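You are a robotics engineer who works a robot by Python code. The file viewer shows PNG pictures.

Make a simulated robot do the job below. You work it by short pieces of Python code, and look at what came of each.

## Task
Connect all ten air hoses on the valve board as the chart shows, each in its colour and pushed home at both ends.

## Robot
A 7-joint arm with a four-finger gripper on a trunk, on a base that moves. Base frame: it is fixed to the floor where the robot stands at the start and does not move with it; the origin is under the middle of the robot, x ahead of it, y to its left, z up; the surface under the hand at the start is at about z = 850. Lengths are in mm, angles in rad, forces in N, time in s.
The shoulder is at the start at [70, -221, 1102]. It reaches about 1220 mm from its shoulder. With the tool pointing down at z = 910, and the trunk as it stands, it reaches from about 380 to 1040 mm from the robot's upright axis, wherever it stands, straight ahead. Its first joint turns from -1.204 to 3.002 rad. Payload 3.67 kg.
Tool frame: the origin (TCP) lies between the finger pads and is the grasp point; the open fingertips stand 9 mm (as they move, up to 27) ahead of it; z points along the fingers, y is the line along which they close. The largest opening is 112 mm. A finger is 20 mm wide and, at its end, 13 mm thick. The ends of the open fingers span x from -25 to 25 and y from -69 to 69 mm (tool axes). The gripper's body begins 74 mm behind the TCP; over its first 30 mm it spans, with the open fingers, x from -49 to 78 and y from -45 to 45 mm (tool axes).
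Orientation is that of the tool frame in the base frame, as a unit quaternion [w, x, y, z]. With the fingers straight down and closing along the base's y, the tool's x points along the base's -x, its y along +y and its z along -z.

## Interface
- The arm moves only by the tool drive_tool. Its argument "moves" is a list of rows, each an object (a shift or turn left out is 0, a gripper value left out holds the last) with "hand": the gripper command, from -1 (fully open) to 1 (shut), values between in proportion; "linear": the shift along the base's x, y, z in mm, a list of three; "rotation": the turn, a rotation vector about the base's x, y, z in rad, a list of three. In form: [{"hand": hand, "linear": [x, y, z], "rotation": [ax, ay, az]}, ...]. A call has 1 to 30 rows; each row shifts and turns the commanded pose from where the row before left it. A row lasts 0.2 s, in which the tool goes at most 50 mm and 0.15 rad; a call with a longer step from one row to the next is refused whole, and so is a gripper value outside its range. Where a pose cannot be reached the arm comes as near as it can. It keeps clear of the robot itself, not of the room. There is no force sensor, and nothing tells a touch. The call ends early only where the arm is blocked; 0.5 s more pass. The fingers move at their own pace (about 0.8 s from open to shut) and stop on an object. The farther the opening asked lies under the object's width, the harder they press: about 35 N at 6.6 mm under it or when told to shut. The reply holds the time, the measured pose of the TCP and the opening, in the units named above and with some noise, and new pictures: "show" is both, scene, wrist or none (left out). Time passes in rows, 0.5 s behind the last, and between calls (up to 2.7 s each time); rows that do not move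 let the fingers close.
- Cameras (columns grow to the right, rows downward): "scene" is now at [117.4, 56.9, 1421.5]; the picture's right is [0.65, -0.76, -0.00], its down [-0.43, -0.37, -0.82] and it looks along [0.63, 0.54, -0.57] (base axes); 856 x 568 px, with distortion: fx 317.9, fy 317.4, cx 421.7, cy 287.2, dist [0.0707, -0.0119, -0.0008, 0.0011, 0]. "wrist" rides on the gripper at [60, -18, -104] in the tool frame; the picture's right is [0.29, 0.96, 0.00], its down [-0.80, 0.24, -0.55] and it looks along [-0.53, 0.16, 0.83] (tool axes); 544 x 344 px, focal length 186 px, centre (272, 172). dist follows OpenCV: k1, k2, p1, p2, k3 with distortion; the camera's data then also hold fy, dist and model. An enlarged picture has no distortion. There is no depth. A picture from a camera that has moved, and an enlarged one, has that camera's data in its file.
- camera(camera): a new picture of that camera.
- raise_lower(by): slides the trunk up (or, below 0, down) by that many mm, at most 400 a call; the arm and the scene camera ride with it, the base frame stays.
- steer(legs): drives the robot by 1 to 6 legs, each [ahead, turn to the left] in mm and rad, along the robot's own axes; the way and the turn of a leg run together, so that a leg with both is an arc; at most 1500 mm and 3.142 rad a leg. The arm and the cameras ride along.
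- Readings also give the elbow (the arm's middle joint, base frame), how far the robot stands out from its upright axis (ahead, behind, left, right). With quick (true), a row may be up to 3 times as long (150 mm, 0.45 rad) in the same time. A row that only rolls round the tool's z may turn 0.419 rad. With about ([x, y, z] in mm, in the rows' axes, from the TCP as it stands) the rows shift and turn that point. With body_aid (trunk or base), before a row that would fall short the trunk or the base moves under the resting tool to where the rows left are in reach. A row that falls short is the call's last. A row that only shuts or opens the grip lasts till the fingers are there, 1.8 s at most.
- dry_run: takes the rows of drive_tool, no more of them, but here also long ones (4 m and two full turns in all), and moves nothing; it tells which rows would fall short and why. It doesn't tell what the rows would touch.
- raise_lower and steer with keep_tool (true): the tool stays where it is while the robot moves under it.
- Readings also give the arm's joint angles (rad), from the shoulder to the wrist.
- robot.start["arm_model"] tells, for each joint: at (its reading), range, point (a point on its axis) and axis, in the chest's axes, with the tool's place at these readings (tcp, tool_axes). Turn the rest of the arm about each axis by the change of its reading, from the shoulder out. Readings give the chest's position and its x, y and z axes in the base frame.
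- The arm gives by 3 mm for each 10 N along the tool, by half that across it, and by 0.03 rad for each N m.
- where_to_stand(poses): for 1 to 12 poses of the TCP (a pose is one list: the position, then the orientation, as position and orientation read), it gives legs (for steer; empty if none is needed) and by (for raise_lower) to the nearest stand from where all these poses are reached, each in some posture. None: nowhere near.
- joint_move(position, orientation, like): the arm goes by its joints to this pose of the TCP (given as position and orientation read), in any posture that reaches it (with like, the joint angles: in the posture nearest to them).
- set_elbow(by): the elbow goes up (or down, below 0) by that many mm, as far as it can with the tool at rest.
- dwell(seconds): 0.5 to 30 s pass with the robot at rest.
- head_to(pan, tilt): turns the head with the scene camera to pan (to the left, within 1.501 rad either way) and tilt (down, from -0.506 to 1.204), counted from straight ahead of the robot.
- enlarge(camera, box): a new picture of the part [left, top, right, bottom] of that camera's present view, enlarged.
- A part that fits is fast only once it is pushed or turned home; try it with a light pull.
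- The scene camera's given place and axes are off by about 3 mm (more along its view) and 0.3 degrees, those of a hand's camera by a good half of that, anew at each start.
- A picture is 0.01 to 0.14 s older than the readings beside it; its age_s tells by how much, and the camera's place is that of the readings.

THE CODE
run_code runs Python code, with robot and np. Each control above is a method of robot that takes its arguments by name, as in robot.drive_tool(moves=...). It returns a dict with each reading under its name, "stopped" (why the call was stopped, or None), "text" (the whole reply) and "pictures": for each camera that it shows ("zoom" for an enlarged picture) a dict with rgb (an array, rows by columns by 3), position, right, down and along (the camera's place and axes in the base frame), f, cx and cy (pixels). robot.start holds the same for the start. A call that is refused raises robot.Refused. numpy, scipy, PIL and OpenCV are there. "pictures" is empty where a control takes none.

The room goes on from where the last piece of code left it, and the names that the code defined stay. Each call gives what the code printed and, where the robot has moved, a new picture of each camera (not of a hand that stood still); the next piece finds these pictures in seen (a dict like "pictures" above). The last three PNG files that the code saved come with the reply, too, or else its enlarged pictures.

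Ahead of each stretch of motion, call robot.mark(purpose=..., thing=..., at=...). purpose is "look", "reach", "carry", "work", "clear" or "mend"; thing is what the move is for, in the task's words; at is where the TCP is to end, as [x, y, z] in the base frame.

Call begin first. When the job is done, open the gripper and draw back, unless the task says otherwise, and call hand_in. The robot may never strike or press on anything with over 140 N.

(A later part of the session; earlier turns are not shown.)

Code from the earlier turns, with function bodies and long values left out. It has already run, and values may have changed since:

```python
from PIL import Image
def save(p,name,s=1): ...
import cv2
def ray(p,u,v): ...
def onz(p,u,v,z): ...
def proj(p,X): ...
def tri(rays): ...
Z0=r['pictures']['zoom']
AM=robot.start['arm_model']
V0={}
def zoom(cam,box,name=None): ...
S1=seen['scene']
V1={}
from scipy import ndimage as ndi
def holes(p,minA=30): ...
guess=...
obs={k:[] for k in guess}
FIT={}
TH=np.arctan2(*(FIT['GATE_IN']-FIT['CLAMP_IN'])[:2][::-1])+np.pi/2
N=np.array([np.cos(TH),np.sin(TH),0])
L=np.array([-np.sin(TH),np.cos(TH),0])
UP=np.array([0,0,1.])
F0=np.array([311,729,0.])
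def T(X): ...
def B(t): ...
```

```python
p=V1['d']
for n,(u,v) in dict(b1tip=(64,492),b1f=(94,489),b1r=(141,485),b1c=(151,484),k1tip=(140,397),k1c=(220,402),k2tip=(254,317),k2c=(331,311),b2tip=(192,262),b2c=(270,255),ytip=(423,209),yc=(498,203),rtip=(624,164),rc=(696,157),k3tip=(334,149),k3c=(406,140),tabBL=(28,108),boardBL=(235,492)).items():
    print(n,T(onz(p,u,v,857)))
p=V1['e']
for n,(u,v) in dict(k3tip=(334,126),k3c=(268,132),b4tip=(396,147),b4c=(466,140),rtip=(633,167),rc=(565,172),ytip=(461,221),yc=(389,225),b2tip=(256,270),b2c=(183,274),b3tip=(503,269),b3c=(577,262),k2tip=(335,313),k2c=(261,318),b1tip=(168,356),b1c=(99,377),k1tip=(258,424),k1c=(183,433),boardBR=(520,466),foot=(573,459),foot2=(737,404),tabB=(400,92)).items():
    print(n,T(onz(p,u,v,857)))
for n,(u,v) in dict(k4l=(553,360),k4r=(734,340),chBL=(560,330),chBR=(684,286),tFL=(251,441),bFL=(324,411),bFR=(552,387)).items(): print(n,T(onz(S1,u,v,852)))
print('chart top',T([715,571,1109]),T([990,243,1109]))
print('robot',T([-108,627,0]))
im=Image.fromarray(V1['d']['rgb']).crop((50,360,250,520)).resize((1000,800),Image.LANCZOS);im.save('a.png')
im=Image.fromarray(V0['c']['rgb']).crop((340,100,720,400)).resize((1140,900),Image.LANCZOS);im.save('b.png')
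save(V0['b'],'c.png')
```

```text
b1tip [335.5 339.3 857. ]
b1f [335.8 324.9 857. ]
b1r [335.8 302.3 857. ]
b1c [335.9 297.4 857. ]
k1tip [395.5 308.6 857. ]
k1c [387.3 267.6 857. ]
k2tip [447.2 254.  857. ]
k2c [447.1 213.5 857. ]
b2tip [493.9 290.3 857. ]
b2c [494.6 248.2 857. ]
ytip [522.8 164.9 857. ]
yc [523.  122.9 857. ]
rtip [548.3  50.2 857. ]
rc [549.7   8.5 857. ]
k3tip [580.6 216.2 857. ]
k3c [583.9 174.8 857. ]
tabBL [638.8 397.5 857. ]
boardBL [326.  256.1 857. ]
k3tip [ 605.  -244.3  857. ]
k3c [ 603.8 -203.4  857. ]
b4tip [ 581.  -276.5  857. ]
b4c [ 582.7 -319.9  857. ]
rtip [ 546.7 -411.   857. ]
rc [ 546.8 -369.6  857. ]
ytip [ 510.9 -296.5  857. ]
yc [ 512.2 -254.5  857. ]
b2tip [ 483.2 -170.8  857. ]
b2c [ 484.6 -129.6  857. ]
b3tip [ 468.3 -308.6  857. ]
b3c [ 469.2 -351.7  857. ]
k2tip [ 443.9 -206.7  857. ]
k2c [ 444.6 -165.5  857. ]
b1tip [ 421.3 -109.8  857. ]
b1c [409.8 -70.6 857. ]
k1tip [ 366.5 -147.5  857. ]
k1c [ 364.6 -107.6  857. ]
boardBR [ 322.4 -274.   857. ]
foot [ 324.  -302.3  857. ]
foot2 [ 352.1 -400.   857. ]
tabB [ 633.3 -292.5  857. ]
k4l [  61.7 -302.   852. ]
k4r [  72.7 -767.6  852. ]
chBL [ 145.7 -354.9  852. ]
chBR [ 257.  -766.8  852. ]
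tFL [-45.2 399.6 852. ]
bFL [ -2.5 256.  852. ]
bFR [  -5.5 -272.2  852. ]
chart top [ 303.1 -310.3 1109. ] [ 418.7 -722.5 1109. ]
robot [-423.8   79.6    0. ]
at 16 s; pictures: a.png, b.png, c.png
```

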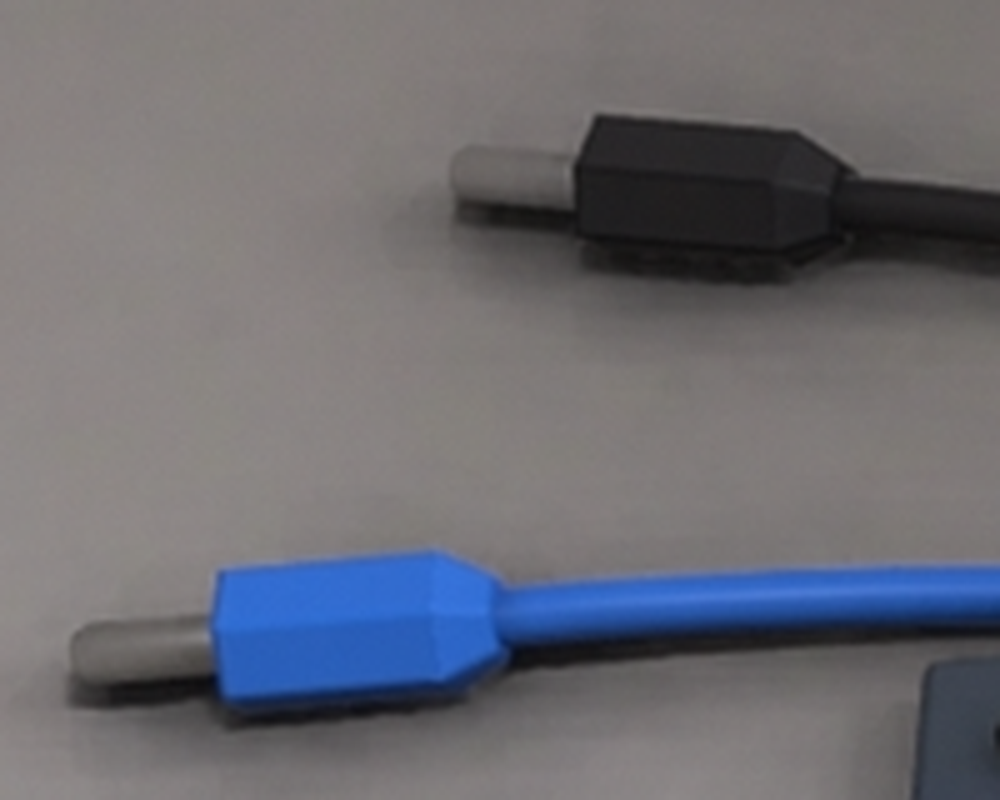

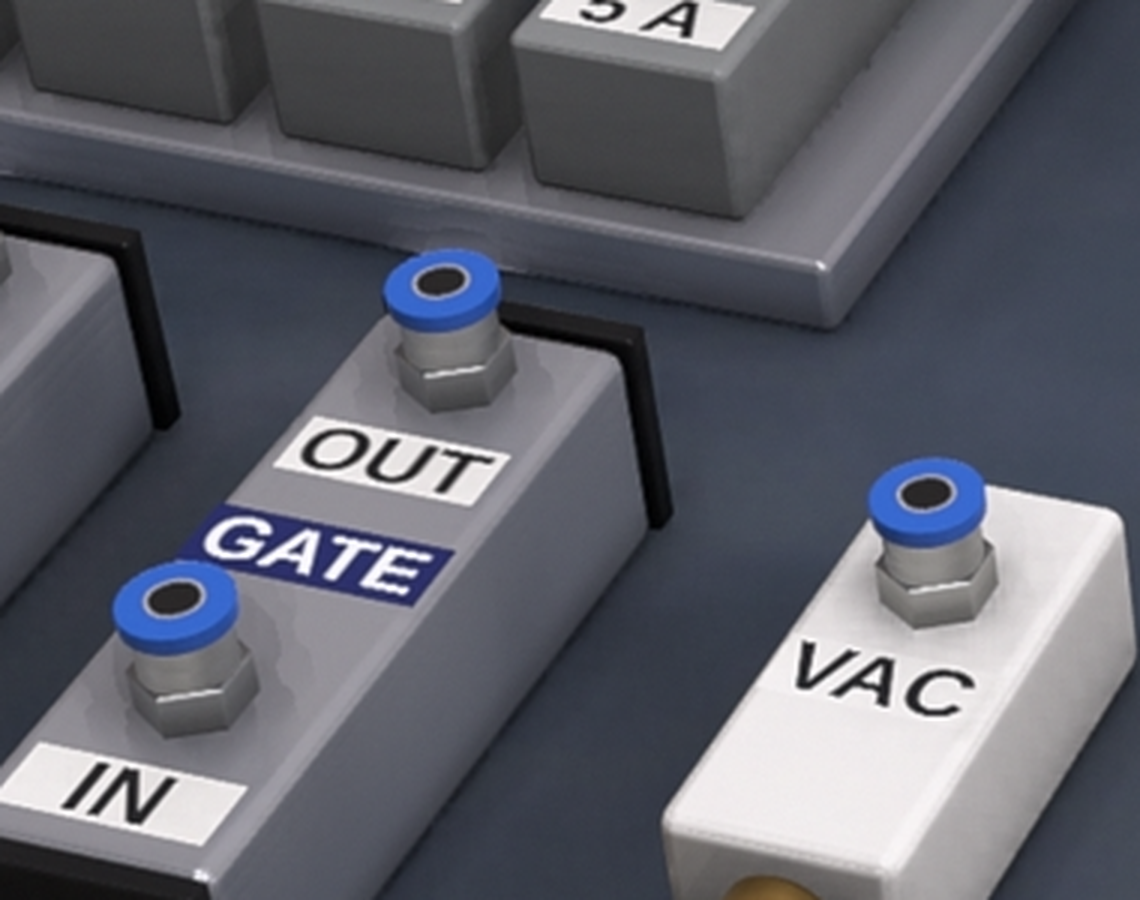

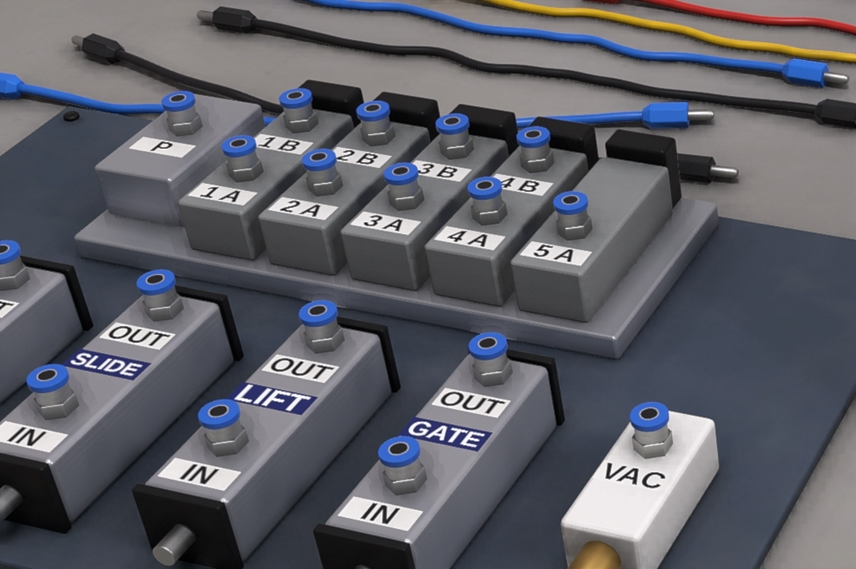

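```python
import time,os; print(os.getcwd())
from scipy.spatial.transform import Rotation as Rot
from scipy.optimize import least_squares
Q0=np.array(AM['at']);PTS=np.array(AM['point']);AX=np.array(AM['axis']);AX/=np.linalg.norm(AX,axis=1)[:,None];RNG=np.array(AM['range'])
TCP0=np.array(AM['tcp']);RT0=np.array(AM['tool_axes']).T
def rotm(a,t):
    K=np.array([[0,-a[2],a[1]],[a[2],0,-a[0]],[-a[1],a[0],0]]);return np.eye(3)+np.sin(t)*K+(1-np.cos(t))*K@K
def fk(q,ch):
    R=ch[1].copy();t=ch[0].copy();P=[];A=[]
    for i in range(7):
        P.append(R@PTS[i]+t);A.append(R@AX[i])
        Ri=rotm(AX[i],q[i]-Q0[i]);t=t+R@(PTS[i]-Ri@PTS[i]);R=R@Ri
    return R@TCP0+t,R@RT0,np.array(P),np.array(A)
def chest(r): return (np.array(r['chest position'],float),np.array(r['chest axes'],float).T)
def ik(p,R,q,ch,it=60,elb=0):
    q=np.array(q,float)
    for k in range(it):
        x,Rx,P,A=fk(q,ch)
        e=np.r_[p-x,200*Rot.from_matrix(R@Rx.T).as_rotvec()]
        J=np.vstack([np.cross(A,x-P).T,200*A.T])
        Ji=J.T@np.linalg.inv(J@J.T+25*np.eye(6))
        dq=Ji@e
        if elb and k<it-15:
            g=np.r_[np.cross(A[:3],P[3]-P[:3])[:,2],0,0,0,0]*elb*1e-3
            lim=np.maximum(0,q-(RNG[:,1]-.25))-np.maximum(0,(RNG[:,0]+.25)-q)
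            dq+=(np.eye(7)-Ji@J)@(g-2*lim)
        m=np.abs(dq).max()
        if m>.3:dq*=.3/m
        q=np.clip(q+dq,RNG[:,0],RNG[:,1])
        if not elb and np.linalg.norm(e)<.05:break
    x,Rx,P,A=fk(q,ch)
    return q,np.linalg.norm(np.r_[p-x,200*Rot.from_matrix(R@Rx.T).as_rotvec()]),P
def unit(v): v=np.array(v,float);return v/np.linalg.norm(v)
def Bv(t): return t[0]*N+t[1]*L+t[2]*UP
def Tv(v): return np.array([v@N,v@L,v[2]])
CORN=np.array([-25,0,26.])
def toolR(d,u,g):
    g=np.radians(g);d=unit(d);u=unit(u-d*(u@d))
    z=d*np.cos(g)-u*np.sin(g);x=d*np.sin(g)+u*np.cos(g);return np.c_[x,np.cross(z,x),z]
def gpose(tip,d,u,g,a=27,b=5.5):
    d=unit(d);u=unit(u-d*(u@d));R=toolR(d,u,g);return tip-a*d-b*u-R@CORN,R
def az(a): return Bv([np.cos(np.radians(a)),np.sin(np.radians(a)),0])
st=r0=robot.dwell(seconds=0.5) if False else None
CH=(np.array([-105.7,627.4,1279.]),Rot.from_euler('z',0.410).as_matrix())
qn=np.array([2.168,0.428,1.084,1.778,2.075,1.285,-2.0]);print(fk(qn,CH)[0])
np.set_printoptions(precision=2)
tests={'b1L':gpose(B([335,339,856.5]),L,UP,22),'k2L':gpose(B([447,254,856.5]),L,UP,22),'k3L':gpose(B([581,216,856.5]),L,UP,22),'rL':gpose(B([548,50,856.5]),L,UP,22),
'P':gpose(FIT['P'],-UP,az(45),22),'2B':gpose(FIT['2B'],-UP,az(0),22),'5A':gpose(FIT['5A'],-UP,az(0),22),
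'free':gpose(B([450,-150,856.5]),az(-50),UP,42),'CL_IN':gpose(FIT['CLAMP_IN'],-UP,az(-90),42),'G_IN':gpose(FIT['GATE_IN'],-UP,az(-90),42),'VAC':gpose(FIT['VAC'],-UP,az(-90),42)}
for dn in (0,70):
  ch=(CH[0]+dn*N,CH[1]);print('dn',dn)
  for k,(p,R) in tests.items():
    q=qn.copy();q[6]=1.0
    q,e,P=ik(p,R,q,ch);q2,e2,P2=ik(p,R,q,ch,elb=1)
    print(k,q2,round(e2,1),'elb',T(P2[3]).round(),'wr',T(P2[5]).round())
```

```text
/workdir/runs/start0
[ 539.7  910.4 1198.7]
dn 0
b1L [ 1.28  0.37  1.37  1.46  2.68  0.4  -1.5 ] 0.0 elb [ 117. -305. 1130.] wr [335.  92. 967.]
k2L [ 1.25  0.37  1.48  1.17  2.69  0.7  -1.59] 0.0 elb [ 113. -306. 1117.] wr [447.   7. 967.]
k3L [ 1.23  0.08  1.66  0.42  2.64  1.15 -1.72] 0.0 elb [ 137. -154. 1108.] wr [581. -31. 967.]
rL [ 1.22  0.4   1.63  0.75  2.68  1.15 -1.73] 0.0 elb [ 105. -320. 1111.] wr [ 548. -197.  967.]
P [ 2.13 -0.19  0.49  1.52  2.64  1.08  0.02] 0.0 elb [  94.  -36. 1521.] wr [ 335.  194. 1172.]
2B [2.08 0.13 0.49 1.55 2.68 1.06 0.55] 0.0 elb [ 111. -200. 1505.] wr [ 386.   14. 1173.]
5A [2.2  0.26 0.3  1.74 2.67 0.96 0.4 ] 0.0 elb [  74. -270. 1547.] wr [ 337. -123. 1172.]
free [ 2.02 -0.16  0.13  1.64  1.42  0.76  2.62] 0.0 elb [ 124.  -61. 1468.] wr [ 325.   -1. 1035.]
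CL_IN [ 2.23  0.13  0.3   2.36  1.91 -0.44  2.85] 0.0 elb [  75. -205. 1568.] wr [  51.  -57. 1110.]
G_IN [2.38 1.   0.11 2.31 2.67 0.34 1.48] 0.0 elb [-138. -582. 1459.] wr [  51. -311. 1108.]
VAC [2.41 1.09 0.1  2.12 2.7  0.57 1.38] 0.0 elb [-170. -604. 1437.] wr [ 107. -397. 1102.]
dn 70
b1L [ 1.91 -0.2   0.28  1.65  1.69 -0.94  0.24] 0.0 elb [ 207.  -36. 1413.] wr [335.  92. 967.]
k2L [ 1.26  0.47  1.42  1.41  2.69  0.55 -1.57] 0.0 elb [ 168. -351. 1127.] wr [447.   7. 967.]
k3L [ 1.23  0.31  1.55  0.93  2.69  0.88 -1.64] 0.0 elb [ 191. -274. 1110.] wr [581. -31. 967.]
rL [ 1.22  0.57  1.56  1.1   2.7   0.96 -1.69] 0.0 elb [ 140. -401. 1121.] wr [ 548. -197.  967.]
P [ 2.2  -0.19  0.52  1.71  2.64  0.98  0.1 ] 0.0 elb [ 145.  -33. 1553.] wr [ 335.  194. 1172.]
2B [2.16 0.14 0.47 1.75 2.68 0.94 0.6 ] 0.0 elb [ 163. -204. 1540.] wr [ 386.   14. 1173.]
5A [2.27 0.25 0.26 1.93 2.67 0.84 0.44] 0.0 elb [ 123. -269. 1578.] wr [ 337. -123. 1172.]
free [ 2.07 -0.15  0.17  1.82  1.3   0.82  2.8 ] 0.0 elb [ 185.  -65. 1491.] wr [ 325.   -1. 1035.]
CL_IN [ 2.27 -0.13  0.2   2.5   2.07 -0.75  2.78] 0.0 elb [ 132.  -75. 1584.] wr [  51.  -57. 1110.]
G_IN [ 2.49  1.01 -0.07  2.44  2.65  0.25  1.42] 0.0 elb [ -96. -588. 1474.] wr [  51. -311. 1108.]
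VAC [2.14 1.57 0.58 2.25 2.03 0.86 1.9 ] 0.0 elb [-260. -664. 1264.] wr [ 107. -397. 1102.]
at 16 s; pictures: none, as the robot has not moved
```

```python
def wrist_solve(q4,R,ch):
    # solve last three joints for tool rotation R; both branches
    Rr=ch[1].copy()
    for i in range(4):Rr=Rr@rotm(AX[i],q4[i]-Q0[i])
    M=Rr.T@R@RT0.T  # = R5 R6 R7
    a,b,c=AX[4],AX[5],AX[6]
    out=[]
    v=M@c; ang=np.arccos(np.clip(v@a,-1,1)); 
    for s in (1,-1):
        q6=s*ang; R6=rotm(b,q6-Q0[5]); w=R6@c
        w1=w-a*(w@a);v1=v-a*(v@a); t5=np.arctan2(np.cross(w1,v1)@a,w1@v1)
        R7=(rotm(a,t5)@R6).T@M; t7=Rot.from_matrix(R7).as_rotvec()@c
        wr=lambda x:(x+np.pi)%(2*np.pi)-np.pi
        out.append([wr(t5+Q0[4]),q6,wr(t7+Q0[6])])
    return out
def arm_solve(W,q3,ch,q=None):
    q=np.array(qn if q is None else q,float);q[2]=q3
    for k in range(40):
        x,Rx,P,A=fk(q,ch);e=W-P[5]
        if np.linalg.norm(e)<.05:return q
        J=np.cross(A[[0,1,3]],P[5]-P[[0,1,3]]).T
        dq=np.linalg.solve(J.T@J+10*np.eye(3),J.T@e);m=abs(dq).max()
        q[[0,1,3]]+=dq*min(1,.3/m)
    return None
def postures(p,R,ch,q3s=np.arange(-.6,1.7,.3)):
    W=p-221.5*R[:,2];res=[]
    for q3 in q3s:
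        q=arm_solve(W,q3,ch)
        if q is None:continue
        for w in wrist_solve(q[:4],R,ch):
            qq=np.r_[q[:4],w];m=np.minimum(qq-RNG[:,0],RNG[:,1]-qq).min()
            res.append((qq,m,T(fk(qq,ch)[2][3])))
    return res
ch=(CH[0]+50*N,CH[1])
for k,(p,R) in tests.items():
    print(k)
    for qq,m,e in postures(p,R,ch,[-.3,0,.3,.6,.9,1.2]):
        if m>0:print('   ',qq,round(m,2),e.round())
```

```text
b1L
    [ 1.89 -0.17  0.3   1.6  -1.51  0.91 -2.85] 0.15 [ 192.  -50. 1404.]
    [ 1.89 -0.17  0.3   1.6   1.64 -0.91  0.29] 0.23 [ 192.  -50. 1404.]
    [ 1.76  0.09  0.6   1.6  -1.82  0.6  -2.81] 0.19 [ 211. -175. 1348.]
    [ 1.76  0.09  0.6   1.6   1.32 -0.6   0.33] 0.49 [ 211. -175. 1348.]
    [ 1.59  0.27  0.9   1.6  -2.32  0.36 -2.53] 0.47 [ 202. -263. 1264.]
    [ 1.59  0.27  0.9   1.6   0.82 -0.36  0.61] 0.67 [ 202. -263. 1264.]
    [ 1.38  0.38  1.2   1.6  -0.1  -0.27  1.35] 0.78 [ 176. -313. 1174.]
k2L
    [ 1.83 -0.25  0.    1.35 -1.53  1.19 -2.62] 0.16 [ 193.  -24. 1375.]
    [ 1.83 -0.25  0.    1.35  1.61 -1.19  0.52] 0.16 [ 193.  -24. 1375.]
    [ 1.8  -0.02  0.3   1.35 -1.84  0.94 -2.59] 0.38 [ 209. -128. 1363.]
    [ 1.8  -0.02  0.3   1.35  1.3  -0.94  0.55] 0.38 [ 209. -128. 1363.]
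    [ 1.7   0.17  0.6   1.35 -2.21  0.73 -2.45] 0.55 [ 209. -220. 1318.]
    [ 1.7   0.17  0.6   1.35  0.93 -0.73  0.69] 0.58 [ 209. -220. 1318.]
    [ 1.57  0.32  0.9   1.35 -2.67  0.59 -2.18] 0.19 [ 196. -287. 1254.]
    [ 1.57  0.32  0.9   1.35  0.47 -0.59  0.96] 0.72 [ 196. -287. 1254.]
    [ 1.4   0.41  1.2   1.35 -0.06 -0.55  1.31] 0.81 [ 174. -326. 1183.]
k3L
    [ 1.61 -0.26 -0.3   0.82 -1.47  1.36 -2.28] 0.14 [ 202.  -25. 1264.]
    [ 1.61 -0.26 -0.3   0.82  1.67 -1.36  0.86] 0.14 [ 202.  -25. 1264.]
    [ 1.63 -0.14  0.    0.82 -1.77  1.22 -2.28] 0.26 [ 212.  -76. 1273.]
    [ 1.63 -0.14  0.    0.82  1.38 -1.22  0.87] 0.26 [ 212.  -76. 1273.]
    [ 1.61 -0.02  0.3   0.82 -2.08  1.1  -2.22] 0.38 [ 216. -129. 1265.]
    [ 1.61 -0.02  0.3   0.82  1.06 -1.1   0.92] 0.38 [ 216. -129. 1265.]
    [ 1.56  0.09  0.6   0.82 -2.43  0.99 -2.13] 0.44 [ 214. -177. 1242.]
    [ 1.56  0.09  0.6   0.82  0.72 -0.99  1.01] 0.49 [ 214. -177. 1242.]
    [ 1.47  0.18  0.9   0.82 -2.79  0.93 -1.99] 0.07 [ 206. -215. 1207.]
    [ 1.47  0.18  0.9   0.82  0.35 -0.93  1.15] 0.58 [ 206. -215. 1207.]
    [ 1.37  0.24  1.2   0.82 -0.02 -0.91  1.31] 0.64 [ 195. -239. 1165.]
rL
    [ 1.68 -0.1  -0.3   1.01 -1.58  1.48 -2.45] 0.3 [ 215. -108. 1302.]
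    [ 1.68 -0.1  -0.3   1.01  1.56 -1.48  0.69] 0.3 [ 215. -108. 1302.]
    [ 1.71  0.05  0.    1.01 -1.88  1.31 -2.42] 0.45 [ 214. -177. 1313.]
    [ 1.71  0.05  0.    1.01  1.27 -1.31  0.72] 0.45 [ 214. -177. 1313.]
    [ 1.68  0.21  0.3   1.01 -2.19  1.16 -2.34] 0.61 [ 206. -246. 1302.]
    [ 1.68  0.21  0.3   1.01  0.95 -1.16  0.8 ] 0.61 [ 206. -246. 1302.]
    [ 1.62  0.34  0.6   1.01 -2.52  1.05 -2.22] 0.34 [ 191. -304. 1272.]
    [ 1.62  0.34  0.6   1.01  0.62 -1.05  0.93] 0.74 [ 191. -304. 1272.]
    [ 1.51  0.44  0.9   1.01 -2.86  0.99 -2.06] 0.0 [ 173. -346. 1230.]
    [ 1.51  0.44  0.9   1.01  0.28 -0.99  1.08] 0.84 [ 173. -346. 1230.]
    [ 1.39  0.5   1.2   1.01 -0.05 -0.97  1.25] 0.91 [ 154. -371. 1181.]
P
    [ 2.13 -0.11  0.6   1.66  2.5   1.06  0.18] 0.29 [ 148.  -74. 1527.]
    [ 2.13 -0.11  0.6   1.66 -0.64 -1.06 -2.96] 0.04 [ 148.  -74. 1527.]
    [1.93 0.11 0.9  1.66 2.13 1.3  0.42] 0.51 [ 190. -180. 1440.]
    [ 1.93  0.11  0.9   1.66 -1.01 -1.3  -2.72] 0.28 [ 190. -180. 1440.]
    [1.7  0.24 1.2  1.66 1.88 1.55 0.54] 0.46 [ 204. -241. 1332.]
    [ 1.7   0.24  1.2   1.66 -1.26 -1.55 -2.61] 0.4 [ 204. -241. 1332.]
2B
    [ 2.25 -0.34  0.    1.7  -2.78  0.95 -0.06] 0.06 [ 100.   26. 1560.]
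    [ 2.21 -0.03  0.3   1.7  -0.17 -0.92 -2.78] 0.23 [ 134. -124. 1559.]
    [2.08 0.24 0.6  1.7  2.51 1.04 0.72] 0.35 [ 154. -252. 1500.]
    [ 2.08  0.24  0.6   1.7  -0.63 -1.04 -2.42] 0.58 [ 154. -252. 1500.]
    [1.9  0.42 0.9  1.7  2.2  1.23 0.93] 0.66 [ 160. -337. 1414.]
    [ 1.9   0.42  0.9   1.7  -0.94 -1.23 -2.21] 0.77 [ 160. -337. 1414.]
    [1.69 0.53 1.2  1.7  1.99 1.43 1.04] 0.58 [ 156. -382. 1322.]
    [ 1.69  0.53  1.2   1.7  -1.16 -1.43 -2.1 ] 0.58 [ 156. -382. 1322.]
5A
    [2.24 0.28 0.3  1.88 2.63 0.89 0.47] 0.23 [ 108. -283. 1564.]
    [ 2.24  0.28  0.3   1.88 -0.51 -0.89 -2.68] 0.33 [ 108. -283. 1564.]
    [2.1  0.55 0.6  1.88 2.25 1.09 0.76] 0.61 [  99. -403. 1483.]
    [ 2.1   0.55  0.6   1.88 -0.89 -1.09 -2.39] 0.62 [  99. -403. 1483.]
    [1.91 0.72 0.9  1.88 2.04 1.3  0.9 ] 0.64 [  86. -468. 1394.]
    [ 1.91  0.72  0.9   1.88 -1.1  -1.3  -2.24] 0.64 [  86. -468. 1394.]
    [1.69 0.81 1.2  1.88 1.9  1.48 0.98] 0.53 [  73. -501. 1312.]
    [ 1.69  0.81  1.2   1.88 -1.25 -1.48 -2.17] 0.53 [  73. -501. 1312.]
free
    [ 2.07 -0.33  0.    1.77  1.43  0.61  2.81] 0.07 [ 146.   21. 1482.]
    [ 2.07 -0.33  0.    1.77 -1.71 -0.61 -0.33] 0.07 [ 146.   21. 1482.]
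    [2.02 0.   0.3  1.77 1.24 0.97 2.69] 0.31 [ 179. -140. 1472.]
    [ 2.02  0.    0.3   1.77 -1.9  -0.97 -0.45] 0.4 [ 179. -140. 1472.]
    [1.88 0.28 0.6  1.77 1.05 1.27 2.54] 0.47 [ 183. -275. 1405.]
    [ 1.88  0.28  0.6   1.77 -2.09 -1.27 -0.61] 0.68 [ 183. -275. 1405.]
    [1.69 0.47 0.9  1.77 0.88 1.5  2.38] 0.51 [ 168. -360. 1316.]
    [ 1.69  0.47  0.9   1.77 -2.26 -1.5  -0.77] 0.51 [ 168. -360. 1316.]
    [1.48 0.58 1.2  1.77 0.7  1.66 2.21] 0.35 [ 143. -404. 1225.]
    [ 1.48  0.58  1.2   1.77 -2.44 -1.66 -0.93] 0.35 [ 143. -404. 1225.]
CL_IN
    [ 2.22  0.1   0.3   2.46 -1.03  0.51 -0.5 ] 0.05 [ 128. -189. 1566.]
    [ 2.22  0.1   0.3   2.46  2.11 -0.51  2.64] 0.05 [ 128. -189. 1566.]
    [ 2.    0.54  0.6   2.46  0.17  0.23 -1.89] 0.05 [ 119. -397. 1444.]
    [ 1.74  0.76  0.9   2.46  0.94  0.42 -2.78] 0.05 [  85. -486. 1325.]
    [ 1.74  0.76  0.9   2.46 -2.2  -0.42  0.36] 0.05 [  85. -486. 1325.]
    [ 1.47  0.87  1.2   2.46 -2.05 -0.62  0.11] 0.05 [  48. -523. 1230.]
G_IN
    [ 2.32  0.29 -0.3   2.41 -1.85  0.72 -0.2 ] 0.11 [  80. -308. 1589.]
    [ 2.32  0.29 -0.3   2.41  1.29 -0.72  2.94] 0.06 [  80. -308. 1589.]
    [2.46 1.05 0.   2.41 2.53 0.3  1.57] 0.11 [-119. -596. 1458.]
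    [ 2.46  1.05  0.    2.41 -0.61 -0.3  -1.58] 0.11 [-119. -596. 1458.]
    [2.32 1.38 0.3  2.41 1.95 0.59 2.08] 0.11 [-208. -653. 1328.]
    [ 2.32  1.38  0.3   2.41 -1.19 -0.59 -1.06] 0.11 [-208. -653. 1328.]
    [2.06 1.46 0.6  2.41 1.88 0.68 2.14] 0.11 [-229. -659. 1289.]
    [ 2.06  1.46  0.6   2.41 -1.26 -0.68 -1.  ] 0.11 [-229. -659. 1289.]
    [1.77 1.49 0.9  2.41 1.85 0.72 2.16] 0.11 [-238. -660. 1271.]
    [ 1.77  1.49  0.9   2.41 -1.29 -0.72 -0.98] 0.11 [-238. -660. 1271.]
    [1.49 1.5  1.2  2.41 1.83 0.75 2.17] 0.11 [-244. -661. 1260.]
    [ 1.49  1.5   1.2   2.41 -1.31 -0.75 -0.97] 0.11 [-244. -661. 1260.]
VAC
    [ 2.38  0.54 -0.3   2.21 -2.34  0.64  0.2 ] 0.3 [  19. -425. 1575.]
    [ 2.38  0.54 -0.3   2.21  0.8  -0.64 -2.94] 0.06 [  19. -425. 1575.]
    [2.55 1.23 0.   2.21 2.43 0.59 1.58] 0.3 [-185. -636. 1401.]
    [ 2.55  1.23  0.    2.21 -0.71 -0.59 -1.57] 0.3 [-185. -636. 1401.]
    [2.38 1.47 0.3  2.21 2.13 0.79 1.84] 0.3 [-243. -660. 1302.]
    [ 2.38  1.47  0.3   2.21 -1.02 -0.79 -1.31] 0.3 [-243. -660. 1302.]
    [2.11 1.51 0.6  2.21 2.08 0.83 1.87] 0.3 [-254. -662. 1279.]
    [ 2.11  1.51  0.6   2.21 -1.06 -0.83 -1.27] 0.3 [-254. -662. 1279.]
    [1.82 1.53 0.9  2.21 2.06 0.85 1.89] 0.3 [-258. -662. 1270.]
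    [ 1.82  1.53  0.9   2.21 -1.08 -0.85 -1.25] 0.3 [-258. -662. 1270.]
    [1.53 1.54 1.2  2.21 2.05 0.87 1.9 ] 0.3 [-261. -662. 1264.]
    [ 1.53  1.54  1.2   2.21 -1.09 -0.87 -1.25] 0.3 [-261. -662. 1264.]
at 16 s; pictures: none, as the robot has not moved
```

```python
def t2(pa,a,pb,b):
    X,e=tri([ray(pa,*a),ray(pb,*b)]);return T(X).round(1),round(e[0],1)
print('sol5 front-left top',t2(V1['c'],(626,149),V0['b'],(605,140)))
print('sol5 front-right top',t2(V1['c'],(694,145),V0['b'],(664,149)))
print('sol5 back-right top',t2(V1['c'],(690,131),V0['b'],(675,138)))
print('valve5 front-right top',t2(V1['c'],(745,333),V0['b'],(584,276)))
print('plate front-right top',t2(V1['c'],(775,377),V0['b'],(616,338)))
print('plate back-right top',t2(V1['c'],(719,179),V0['b'],(717,203)))
print('board FR',t2(V1['b'],(850,478),Z0,(643,505)))
print('board BL screw',t2(V1['d'],(259,506),Z0,(304,163)))
print('button',t2(V1['a'],(123,198),Z0,(183,217)))
print('gate cyl front-right top',t2(V1['b'],(560,410),Z0,(501,408)))
for nm,a,b in [('k1R tip',(671,124),(738,174)),('b1R tip',(582,57),(714,117)),('k2R',(748,14),None)]:
    if b: print(nm,t2(V1['c'],a,V0['b'],b))
V1['g']=zoom('scene',[310,95,490,215],'a.png');V1['h']=zoom('scene',[310,20,490,140],'b.png')
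print([proj(V1['g'],np.array([539.5,910,1199.5])+Rot.from_quat([-0.204,0.979,0.001,-0.001]).apply(x)) for x in ([25,56,9],[25,-56,9],[35,45,-74],[35,-45,-74],[60,-18,-104],[0,0,0])])
```

```text
sol5 front-left top (array([ 300.8, -105.3,  912.7]), 1.6)
sol5 front-right top (array([ 300.5, -138.3,  912.5]), 1.0)
sol5 back-right top (array([ 311.3, -139. ,  912. ]), 0.1)
valve5 front-right top (array([ 198.5, -141. ,  900.9]), 0.7)
plate front-right top (array([ 192.4, -157.3,  872.5]), 0.1)
plate back-right top (array([ 312.4, -158.3,  874.3]), 0.3)
board FR (array([  -5.3, -271.9,  857.9]), 0.2)
board BL screw (array([309. , 242. , 864.7]), 0.2)
button (array([127.1, 203.5, 919.8]), 1.0)
gate cyl front-right top (array([  20.5, -155.1,  892.6]), 0.3)
k1R tip (array([ 366. , -146.9,  858.4]), 0.2)
b1R tip (array([ 420. , -109.6,  858.4]), 0.3)
[array([246.2 , 550.76]), array([508.44, 535.67]), array([244.72, 382.26]), array([480.41, 370.45]), array([408.8 , 332.64]), array([374.58, 491.83])]
at 16 s; pictures: a.png, b.png
```

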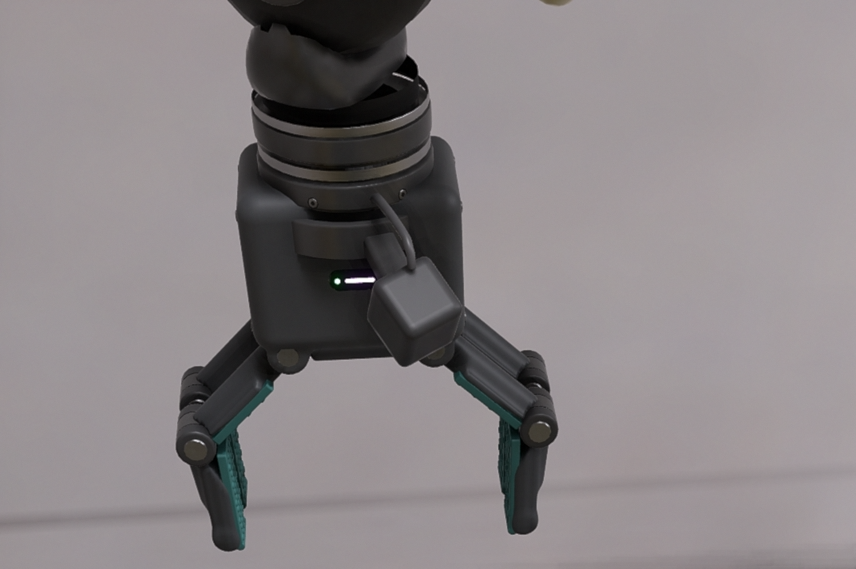

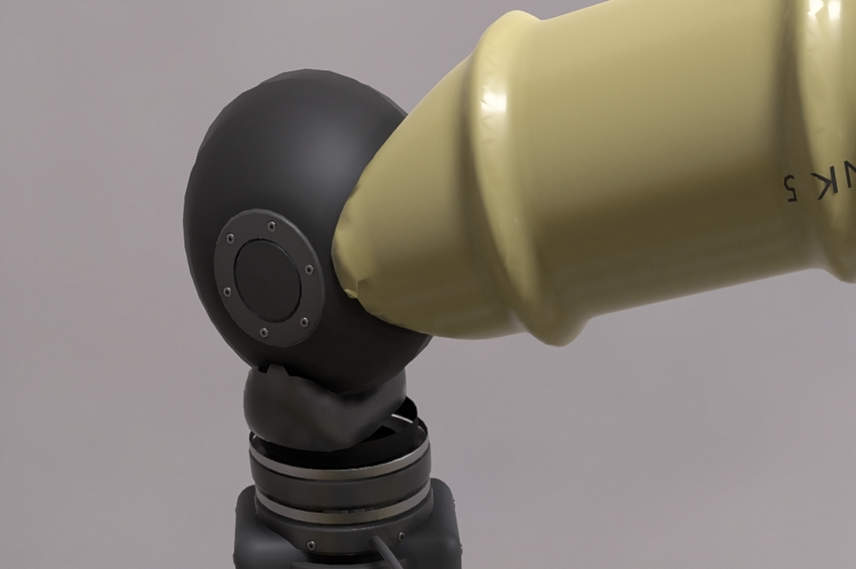

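```python
def ztip(g): return 27-53.4+np.sqrt(53.4**2-(g/2+13-29)**2)
def boxpts(x0,x1,y0,y1,z0,z1,s=5):
    g=np.meshgrid(*[np.linspace(a,b,max(2,int(np.ceil((b-a)/s))+1)) for a,b in((x0,x1),(y0,y1),(z0,z1))],indexing='ij')
    P=np.stack([a.ravel() for a in g],1)
    e=(P[:,0]==x0)|(P[:,0]==x1)|(P[:,1]==y0)|(P[:,1]==y1)|(P[:,2]==z0)|(P[:,2]==z1);return P[e]
def handpts(g):
    zt=ztip(g);parts={}
    for nm,(x0,x1) in dict(A=(-25,-5),Bf=(5,25)).items():
        parts[nm]=np.vstack([boxpts(x0,x1,*sorted((s*g/2,s*(g/2+13))),zt-36,zt,2.5) for s in(1,-1)])
    parts['knuck']=np.vstack([boxpts(-26,26,*sorted((s*(g/2+3),s*(g/2+23))),zt-54,zt-34) for s in(1,-1)]+[boxpts(-25,25,*sorted((s*(g/2+3),s*max(38,g/2+20))),-74,zt-54) for s in(1,-1)])
    parts['body']=np.vstack([boxpts(-49,40,-45,45,-104,-74,8),boxpts(-45,40,-47,47,-175,-104,10)])
    parts['cam']=boxpts(40,80,-40,3,-128,-86,6)
    return parts
def Tn(P): P=np.atleast_2d(P)-F0;return np.c_[P@N,P@L,P[:,2]]
def dbox(P,b):
    lo=np.array(b[0::2]);hi=np.array(b[1::2]);d=np.maximum(lo-P,P-hi)
    return np.linalg.norm(np.maximum(d,0),axis=1)+np.minimum(d.max(1),0)
def dcyl(P,c,r,z0,z1):
    d=np.c_[np.hypot(P[:,0]-c[0],P[:,1]-c[1])-r,np.maximum(z0-P[:,2],P[:,2]-z1)]
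    return np.linalg.norm(np.maximum(d,0),axis=1)+np.minimum(d.max(1),0)
CHP=np.array([[145.7,-354.9,850],[257,-766.8,850],[303,-310,1112]])
def dchart(P):
    e1=CHP[1]-CHP[0];e2=CHP[2]-CHP[0];e2=e2-e1*(e1@e2)/(e1@e1);l1=np.linalg.norm(e1);l2=np.linalg.norm(e2);e1=e1/l1;e2=e2/l2;e3=np.cross(e1,e2)
    Q=(P-CHP[0])@np.c_[e1,e2,e3];return dbox(Q,[0,l1,0,l2,-5,5])
PLUGGED=set();ZT=850.
def obst(P):
    o={'table':dbox(P,[-45,640,-800,400,800,ZT]),'board':dbox(P,[-5,325,-272,256,800,ZT+7]),'manif':dbox(P,[192,312,-158,140,800,ZT+22]),
       'valves':dbox(P,[198,300,-141,135,800,ZT+52]),'sol':dbox(P,[299,312,-141,77,800,ZT+62]),'chart':dchart(P),'foot':dbox(P,[150,440,-770,-302,800,ZT+4]),
       'air':dbox(P,[35,155,180,232,800,ZT+50]),'button':dcyl(P,(127,204),19,850,ZT+70),'vac':dbox(P,[40,130,-237,-199,800,ZT+38])}
    o['cyl']=np.min([dbox(P,[18,142,l-22,l+22,800,ZT+45]) for l in(121.5,36.8,-48,-132.8)],0)
    for k,X in FIT.items():
        t=T(X);o[k]=dcyl(P,t,8.8,850,t[2]+(28 if k in PLUGGED else 0))
    return o
def clear(p,R,g=13,q=None,ch=None,top=4,skip=()):
    res=[]
    for nm,H in handpts(g).items():
        for k,d in obst(Tn(p+H@R.T)).items():
            if k not in skip: res.append((round(float(d.min()),1),nm,k))
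    W=p-221.5*R[:,2]
    for k,d in obst(Tn(np.array([W,p-180*R[:,2]]))).items():res.append((round(float(d.min()-52),1),'wrist',k))
    if q is not None:
        P=fk(q,ch or CH)[2];s=np.linspace(0,1,15)[:,None]
        for k,d in obst(Tn(P[5]*(1-s)+P[3]*s)).items():res.append((round(float((d-50-25*s[:,0]).min()),1),'forearm',k))
    return sorted(res)[:top]
def quat(R): x=Rot.from_matrix(R).as_quat();return [x[3],x[0],x[1],x[2]]
def Rq(q): return Rot.from_quat([q[1],q[2],q[3],q[0]]).as_matrix()
pg,Rg=gpose(B([366,-147,856.5]),az(-95),UP,22)
print(clear(pg,Rg,30))
for a in (-45,-135,-90): print(a,clear(*gpose(FIT['4A']-14*UP,-UP,az(a),22),13))
p1=pg+UP*170+L*60
for qq,m,e in postures(p1,Rg,CH,[0,.3,.6,.9]):
    if m>0 and qq[5]<0:
        path=[fk(qn+(qq-qn)*s,CH) for s in np.linspace(0,1,9)]
        print(qq,m,e.round());print([tuple(T(x[0]).round()) for x in path])
for qq,m,e in postures(pg,Rg,CH,[0,.3,.6,.9]):
    if m>0 and qq[5]<0: print(qq,e.round(),clear(pg,Rg,30,qq,top=8)[2:])
```

```text
[(0.6, 'A', 'table'), (9.8, 'knuck', 'board'), (11.8, 'body', 'board'), (12.4, 'knuck', 'table')]
-45 [(4.0, 'Bf', '5A'), (6.6, 'Bf', '4B'), (7.3, 'A', '4A'), (14.5, 'Bf', '4A')]
-135 [(4.0, 'Bf', '5A'), (7.3, 'A', '4A'), (14.5, 'Bf', '4A'), (15.4, 'A', '5A')]
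-90 [(-1.2, 'Bf', '5A'), (7.3, 'A', '4A'), (14.5, 'Bf', '4A'), (17.1, 'Bf', 'valves')]
[ 2.07 -0.27  0.3   1.39 -1.07 -1.62 -0.53] 0.1331115072560492 [ 101.   -1. 1489.]
[(np.float64(283.0), np.float64(71.0), np.float64(1199.0)), (np.float64(395.0), np.float64(115.0), np.float64(1171.0)), (np.float64(459.0), np.float64(178.0), np.float64(1166.0)), (np.float64(460.0), np.float64(248.0), np.float64(1148.0)), (np.float64(411.0), np.float64(286.0), np.float64(1094.0)), (np.float64(348.0), np.float64(257.0), np.float64(1018.0)), (np.float64(313.0), np.float64(161.0), np.float64(962.0)), (np.float64(325.0), np.float64(38.0), np.float64(970.0)), (np.float64(370.0), np.float64(-45.0), np.float64(1054.0))]
[ 1.96 -0.05  0.6   1.39 -1.36 -1.87 -0.44] 0.14021399004598423 [ 136. -106. 1450.]
[(np.float64(283.0), np.float64(71.0), np.float64(1199.0)), (np.float64(403.0), np.float64(121.0), np.float64(1186.0)), (np.float64(464.0), np.float64(193.0), np.float64(1201.0)), (np.float64(452.0), np.float64(267.0), np.float64(1196.0)), (np.float64(388.0), np.float64(302.0), np.float64(1145.0)), (np.float64(320.0), np.float64(265.0), np.float64(1061.0)), (np.float64(292.0), np.float64(161.0), np.float64(993.0)), (np.float64(318.0), np.float64(36.0), np.float64(987.0)), (np.float64(370.0), np.float64(-45.0), np.float64(1054.0))]
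[ 1.83 -0.38  0.    1.3  -0.96 -1.37 -0.51] [ 124.   42. 1366.] [(11.8, 'body', 'board'), (12.4, 'knuck', 'table'), (15.1, 'A', 'board'), (16.2, 'body', 'table'), (18.8, 'body', 'sol'), (19.5, 'knuck', 'sol')]
[ 1.79 -0.16  0.3   1.3  -1.26 -1.58 -0.4 ] [ 153.  -56. 1358.] [(11.8, 'body', 'board'), (12.4, 'knuck', 'table'), (15.1, 'A', 'board'), (16.2, 'body', 'table'), (18.8, 'body', 'sol'), (19.5, 'knuck', 'sol')]
[ 1.7   0.03  0.6   1.3  -1.55 -1.81 -0.36] [ 165. -147. 1315.] [(11.8, 'body', 'board'), (12.4, 'knuck', 'table'), (15.1, 'A', 'board'), (16.2, 'body', 'table'), (18.8, 'body', 'sol'), (19.5, 'knuck', 'sol')]
at 16 s; pictures: none, as the robot has not moved
```

```python
p1,R1=gpose(B([366,-80,1050]),az(-95),UP,45)
cands=[(qq,m,e) for qq,m,e in postures(p1,R1,CH,[.3,.45,.6]) if m>0 and qq[5]<0]
for c in cands:
    qq=c[0];print(c,T(p1));print(np.array([T(fk(qn+(qq-qn)*s,CH)[0]) for s in np.linspace(0,1,9)]).round().tolist())
robot.mark(purpose='reach',thing='black hose',at=pg.tolist())
try:
    r=robot.joint_move(position=p1.tolist(),orientation=quat(R1),like=cands[1][0].tolist());print(r['text'])
except robot.Refused as e: print('refused',e)
```

```text
(array([ 2.24, -0.19,  0.3 ,  1.51, -0.87, -1.28, -0.64]), np.float64(0.21529240459864935), array([  65.95,  -42.28, 1569.62])) [ 368.41  -52.4  1080.56]
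[[283.0, 71.0, 1199.0], [385.0, 104.0, 1180.0], [451.0, 153.0, 1186.0], [466.0, 212.0, 1184.0], [437.0, 253.0, 1153.0], [389.0, 245.0, 1094.0], [351.0, 175.0, 1039.0], [344.0, 61.0, 1025.0], [368.0, -52.0, 1080.0]]
(array([ 2.19, -0.06,  0.45,  1.51, -1.03, -1.4 , -0.55]), np.float64(0.3425618186768959), array([  85.44, -102.95, 1555.1 ])) [ 368.41  -52.4  1080.56]
[[283.0, 71.0, 1199.0], [390.0, 106.0, 1189.0], [456.0, 159.0, 1204.0], [465.0, 221.0, 1210.0], [428.0, 263.0, 1180.0], [374.0, 253.0, 1118.0], [336.0, 179.0, 1055.0], [336.0, 62.0, 1034.0], [368.0, -52.0, 1080.0]]
(array([ 2.13,  0.05,  0.6 ,  1.51, -1.18, -1.53, -0.49]), np.float64(0.45640382232963994), array([ 102.27, -157.63, 1529.06])) [ 368.41  -52.4  1080.56]
[[283.0, 71.0, 1199.0], [394.0, 109.0, 1196.0], [459.0, 166.0, 1220.0], [461.0, 230.0, 1232.0], [416.0, 271.0, 1203.0], [357.0, 258.0, 1138.0], [322.0, 179.0, 1069.0], [328.0, 60.0, 1041.0], [368.0, -52.0, 1080.0]]
time: 22.8
position: [667.4, 834.2, 1081.7]
orientation: [0.22, 0.754, -0.535, 0.31]
finger_gap: 112.0
joint angles: [2.211, -0.096, 0.405, 1.508, -0.981, -1.367, -0.579]
elbow: [419.5, 684.0, 1560.1]
trunk travel left (down, up): [-727.0, 113.0]
robot x, y, heading: [-108.1, 627.3, 0.409]
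stands out: [874.0, 280.0, 300.0, 300.0]
chest position: [-105.8, 627.2, 1279.2]
chest axes: [[0.9167, 0.3995, -0.0001], [-0.3995, 0.9167, 0.0002], [0.0002, -0.0002, 1.0]]
head pan, tilt: [-0.101, 0.848]
at 23 s; pictures: scene, wrist
```

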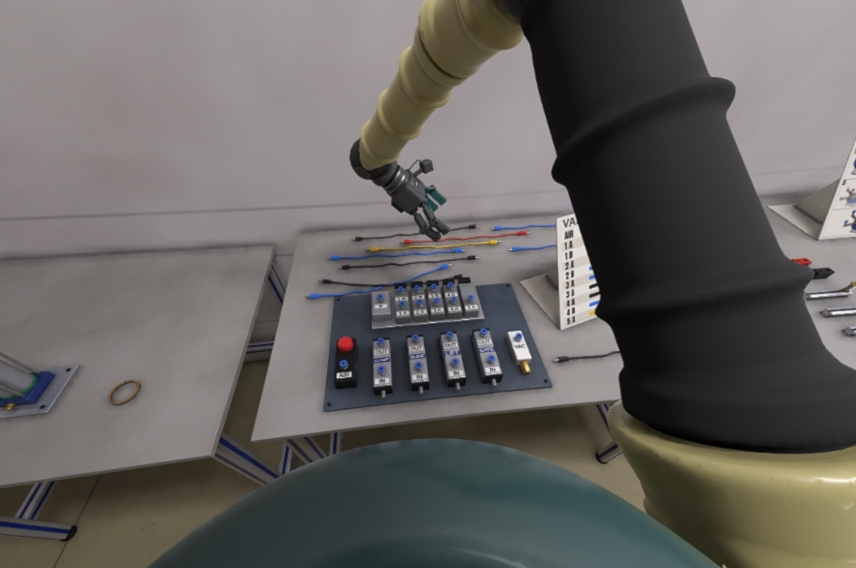

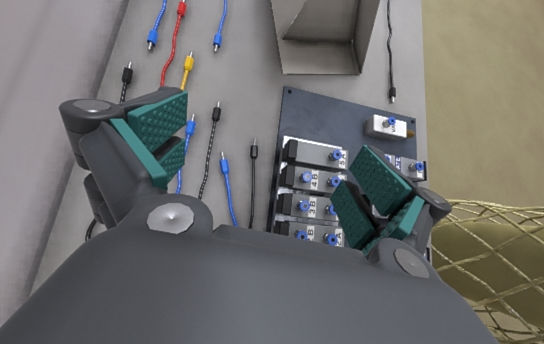

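```python
OBS=[]   # (cam, viewid, name, ray in camera axes (x,y), cam position, cam axes, f)
def camR(p): 
    R=np.c_[p['right'],p['down'],p['along']];U,_,Vt=np.linalg.svd(R);return U@Vt
def hole_sub(p,u0,v0,rad):
    # precise centre of the non-blue disc inside a collar
    im=p['rgb'].astype(float);b=(im[...,2]-im[...,0])/(im.sum(2)/3+30)
    ang=np.linspace(0,2*np.pi,48,endpoint=False);rr=np.arange(0,rad*1.7,.25)
    xs=u0+np.outer(np.cos(ang),rr);ys=v0+np.outer(np.sin(ang),rr)
    s=ndi.map_coordinates(im[...,2]-im[...,0],[ys,xs],order=1);pts=[]
    hi=np.median(s.max(1));lo=np.median(s[:,:4])
    for i in range(len(ang)):
        k=np.argmax(s[i]>(hi+lo)/2)
        if k>0:
            f=((hi+lo)/2-s[i,k-1])/(s[i,k]-s[i,k-1]);r_=rr[k-1]+f*.25;pts.append((u0+r_*np.cos(ang[i]),v0+r_*np.sin(ang[i])))
    if len(pts)<44:return None
    (cx,cy),(a,b),_=cv2.fitEllipse(np.array(pts,np.float32));return cx,cy,max(a,b),min(a,b)
def addobs(cam,vid,p,tol=9):
    got=[]
    for h in holes(p):
        o,d=ray(p,h[0],h[1])
        k=min(FIT,key=lambda k:np.linalg.norm(np.cross(FIT[k]-o,d)))
        if np.linalg.norm(np.cross(FIT[k]-o,d))>tol or k in PLUGGED:continue
        if min(h[0],h[1],p['rgb'].shape[1]-h[0],p['rgb'].shape[0]-h[1])<h[3]*.6:continue
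        e=hole_sub(p,h[0],h[1],h[3]/2*.62)
        if e is None or any(x[0]==cam and x[1]==vid and x[2]==k for x in OBS):continue
        OBS.append((cam,vid,k,np.array([(e[0]+.5-p['cx'])/p['f'],(e[1]+.5-p['cy'])/p['f']]),np.array(p['position']),camR(p),p['f']));got.append(k)
    return got
SZ={'scene':(856,568),'wrist':(544,344)}
def zoom_at(cam,X,base,mag=6,name=None):
    u,v=proj(base,X);W_,H_=SZ[cam];w=W_/mag;h=H_/mag
    l=np.clip(u-w/2,0,W_-w-1);t=np.clip(v-h/2,0,H_-h-1)
    return zoom(cam,[round(l),round(t),round(l)+np.ceil(w),round(t)+np.ceil(h)],name)
def collect(cam,vid,names=None):
    base=robot.camera(camera=cam)['pictures'][cam];got=[];tried=set()
    for k in (names or FIT):
        if k in got or k in tried or k in PLUGGED:continue
        if (FIT[k]-base['position'])@base['along']<20:continue
        u,v=proj(base,FIT[k])
        if not(5<u<SZ[cam][0]-5 and 5<v<SZ[cam][1]-5):continue
        px=base['rgb'][max(0,int(v)-7):int(v)+8,max(0,int(u)-7):int(u)+8].astype(float)
        if ((px[...,2]>px[...,0]*1.3+10)&(px[...,2]>90)).sum()<3:continue
        p=zoom_at(cam,FIT[k],base);got+=addobs(cam,vid,p);tried.add(k)
    return got
for k in 'abc': print(addobs('scene','V0',V0[k]),addobs('scene','V1',V1[k]))
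print(addobs('wrist','W1',V1['w']))
print(collect('wrist','W2'))
W2=seen['wrist'];S2=seen['scene'];r2=r
Zw2=zoom_at('wrist',B([366,-130,857]),W2,6,'a.png');Zs2=zoom_at('scene',np.array(r['position'])-40*R1[:,2],S2,6,'b.png')
Zw2b=zoom_at('wrist',B([250,-70,923]),W2,4,'c.png')
```

```text
['1B', '2B', '3B', '1A', '2A', '3A', 'CLAMP_OUT', 'AIR', 'SLIDE_OUT', 'LIFT_OUT', 'CLAMP_IN', 'SLIDE_IN', 'LIFT_IN', 'GATE_IN'] ['LIFT_OUT', 'SLIDE_OUT', 'CLAMP_OUT', 'LIFT_IN', 'AIR', 'SLIDE_IN', 'CLAMP_IN']
['4B', '4A', '5A', 'GATE_OUT', 'VAC'] ['GATE_OUT', 'VAC', 'GATE_IN']
[] ['4B', '3B', '2B', '1B', 'P', '5A', '4A', '3A', '2A', '1A']
['5A', '4A', '3A', '2A', '1A', '4B', '3B', '2B', 'P', '1B']
['GATE_IN', 'VAC', '2A', '3B', '4B', '4A', '5A']
at 23 s; pictures: a.png, b.png, c.png
```

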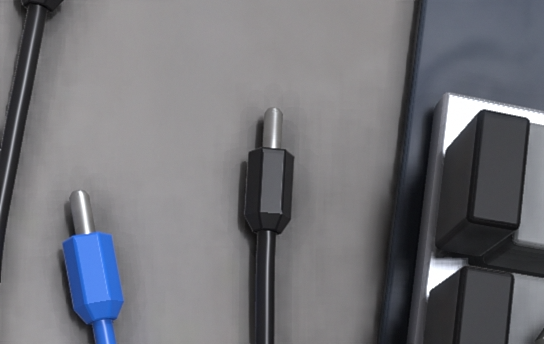

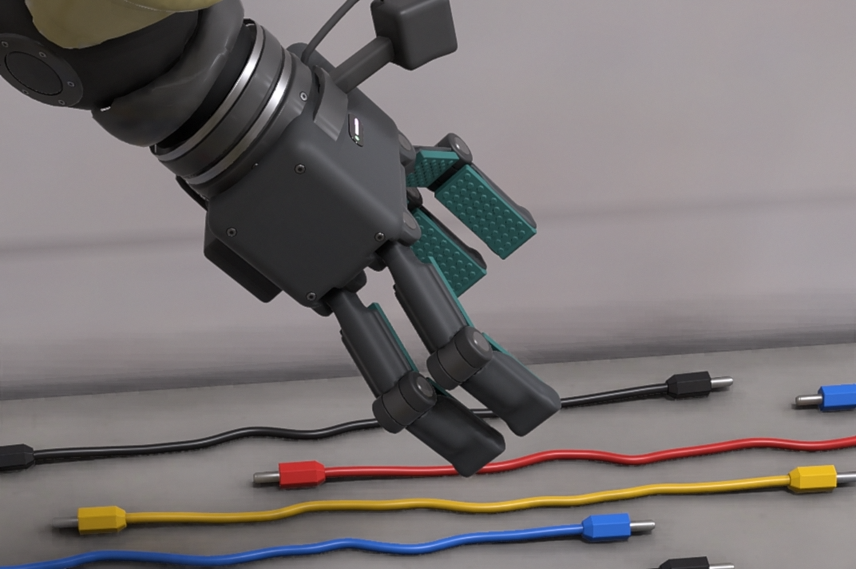

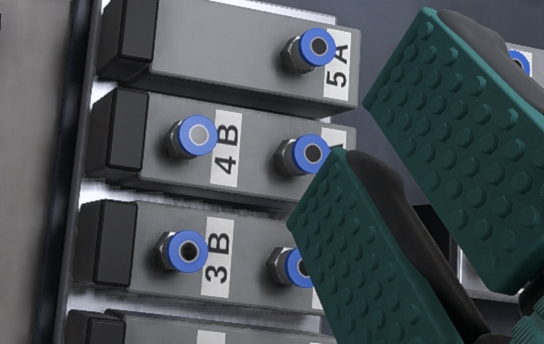

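```python
names=list(FIT);FITI={k:v.copy() for k,v in FIT.items()}
TOOLOBS=[] # (cam,vid,featname,xy,campos,camR,f,toolpos,toolR)
TOOLF={}
def layout(x):
    # x: ox,oy,yaw, zc,zm, then pitches
    ox,oy,yaw,zc,zm,pc,nio,nA,nB,l1,pm=x[:11];n=np.array([np.cos(yaw),np.sin(yaw),0]);l=np.array([-n[1],n[0],0]);o=np.array([ox,oy,0]);F={}
    for i,c in enumerate(['CLAMP','SLIDE','LIFT','GATE']):
        F[c+'_IN']=o-i*pc*l+zc*UP;F[c+'_OUT']=o+nio*n-i*pc*l+zc*UP
    for i in range(5):
        F[f'{i+1}A']=o+nA*n+(l1-i*pm)*l+zm*UP
        if i<4:F[f'{i+1}B']=o+nB*n+(l1-i*pm)*l+zm*UP
    F['P']=o+x[11]*n+x[12]*l+zm*UP;F['AIR']=x[13:16];F['VAC']=x[16:19];return F
XL=np.r_[307.2,860.7,TH,915,923.5,84.8,73.7,176,225,-62,45.5,206,-6,FIT['AIR'],FIT['VAC']]
CAL={'scene':np.zeros(6),'wrist':np.zeros(6)}
def bundle(verbose=True):
    global XL,FIT,VOFF
    vids=sorted({(o[0],o[1]) for o in OBS}|{(o[0],o[1]) for o in TOOLOBS});vi={v:i for i,v in enumerate(vids)};tf=list(TOOLF)
    def unpack(x): return layout(x[:19]),{'scene':x[19:25],'wrist':x[25:31]},x[31:31+6*len(vids)].reshape(-1,6),x[31+6*len(vids):].reshape(-1,3)
    def res(x,raw=False):
        F,C,V,TF=unpack(x);out=[]
        RM={v:Rot.from_rotvec((C[v[0]][3:]+V[i][3:])*1e-3).as_matrix() for v,i in vi.items()}
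        for cam,vid,k,xy,pos,R,f,*tl in OBS+TOOLOBS:
            c=C[cam]+V[vi[cam,vid]];X=F[k] if not tl else tl[0]+tl[1]@TF[tf.index(k)]
            Y=RM[cam,vid].T@(R.T@(X-pos)-c[:3]);e=(Y[:2]/Y[2]-xy)
            out.append(e*Y[2] if raw else e*f/(0.35 if not tl else 1.0))
        if raw:return np.array(out)
        pr=[C['scene']/[2.5,2.5,4,4,4,4],C['wrist']/[1.3,1.3,2.2,2.3,2.3,2.3]]+[V[i]/([.25,.25,.25,.3,.3,.3] if v[0]=='scene' else [.2,.2,.2,.7,.7,.7]) for v,i in vi.items()]+[(TF[i]-TOOLF[k][0])/TOOLF[k][1] for i,k in enumerate(tf)]
        return np.concatenate(out+pr)
    x0=np.r_[XL,CAL['scene'],CAL['wrist'],np.zeros(6*len(vids)),np.ravel([TOOLF[k][0] for k in tf])]
    s=least_squares(res,x0,loss='soft_l1',f_scale=2,x_scale='jac');F,C,V,TF=unpack(s.x);XL=s.x[:19];CAL.update(C);FIT=F;VOFF={v:V[i] for v,i in vi.items()}
    sd=np.sqrt(np.diag(np.linalg.pinv(s.jac.T@s.jac)))
    if verbose:
        print('layout',XL[:13],'\n sd',sd[:5]);print('scene',C['scene'],sd[19:25]);print('wrist',C['wrist'],sd[25:31])
        e=res(s.x,True);A_=OBS+TOOLOBS
        for v,i in vi.items():
            m=[j for j,o in enumerate(A_) if (o[0],o[1])==v];print(v,len(m),'rms mm %.2f'%np.sqrt((e[m]**2).sum(1).mean()),V[i])
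        for i,k in enumerate(tf):print(k,TF[i])
def cal(p,cam):
    q=dict(p);R=camR(p);c=CAL[cam];q['position']=np.array(p['position'])+R@c[:3];R=R@Rot.from_rotvec(c[3:]*1e-3).as_matrix()
    q['right'],q['down'],q['along']=R.T
    q['cx']=p['cx']-.5;q['cy']=p['cy']-.5;return q
bundle()
print({k:T(v).round(1).tolist() for k,v in FIT.items() if k in('4A','P','CLAMP_IN','GATE_OUT','VAC','AIR')})
X,e=tri([ray(cal(Zw2,'wrist'),274,107),ray(cal(V1['c'],'scene'),671,124),ray(cal(V0['b'],'scene'),738,174)]);print(T(X),e)
X,e=tri([ray(cal(Zw2,'wrist'),80,190),ray(cal(V1['c'],'scene'),582,57),ray(cal(V0['b'],'scene'),714,117)]);print(T(X),e)
```

```text
layout [308.89 859.48   0.42 911.5  919.52  84.89  73.9  177.7  227.62 -59.93  45.93 207.66  -3.06] 
 sd [1.   0.74 0.   0.96 0.96]
scene [-0.46  0.21  2.44 -1.85  2.43 -1.87] [1.36 1.05 2.01 1.02 1.01 0.92]
wrist [ 0.8   1.45  1.41 -2.1   1.1   0.07] [0.73 0.59 1.13 1.31 1.04 1.35]
('scene', 'V0') 19 rms mm 0.04 [ 0.01  0.05  0.05 -0.08  0.03  0.01]
('scene', 'V1') 20 rms mm 0.03 [-0.01 -0.05 -0.04  0.06 -0.01 -0.02]
('wrist', 'W1') 10 rms mm 0.06 [ 0.01  0.03 -0.04 -0.03  0.15 -0.26]
('wrist', 'W2') 7 rms mm 0.02 [ 0.01 -0.    0.05 -0.14 -0.05  0.27]
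{'CLAMP_IN': [51.8, 119.8, 911.5], 'GATE_OUT': [125.1, -135.1, 911.5], '4A': [229.0, -78.4, 919.5], 'P': [259.4, 116.2, 919.5], 'AIR': [74.0, 204.6, 915.4], 'VAC': [106.9, -219.9, 905.6]}
[ 366.26 -149.53  855.24] [0.4196607700029515, 0.29139602569454276, 0.13761004988698292]
[ 421.2  -111.94  854.29] [0.2801847916959059, 0.2609882621056501, 0.3146249355039417]
at 23 s; pictures: none, as the robot has not moved
```

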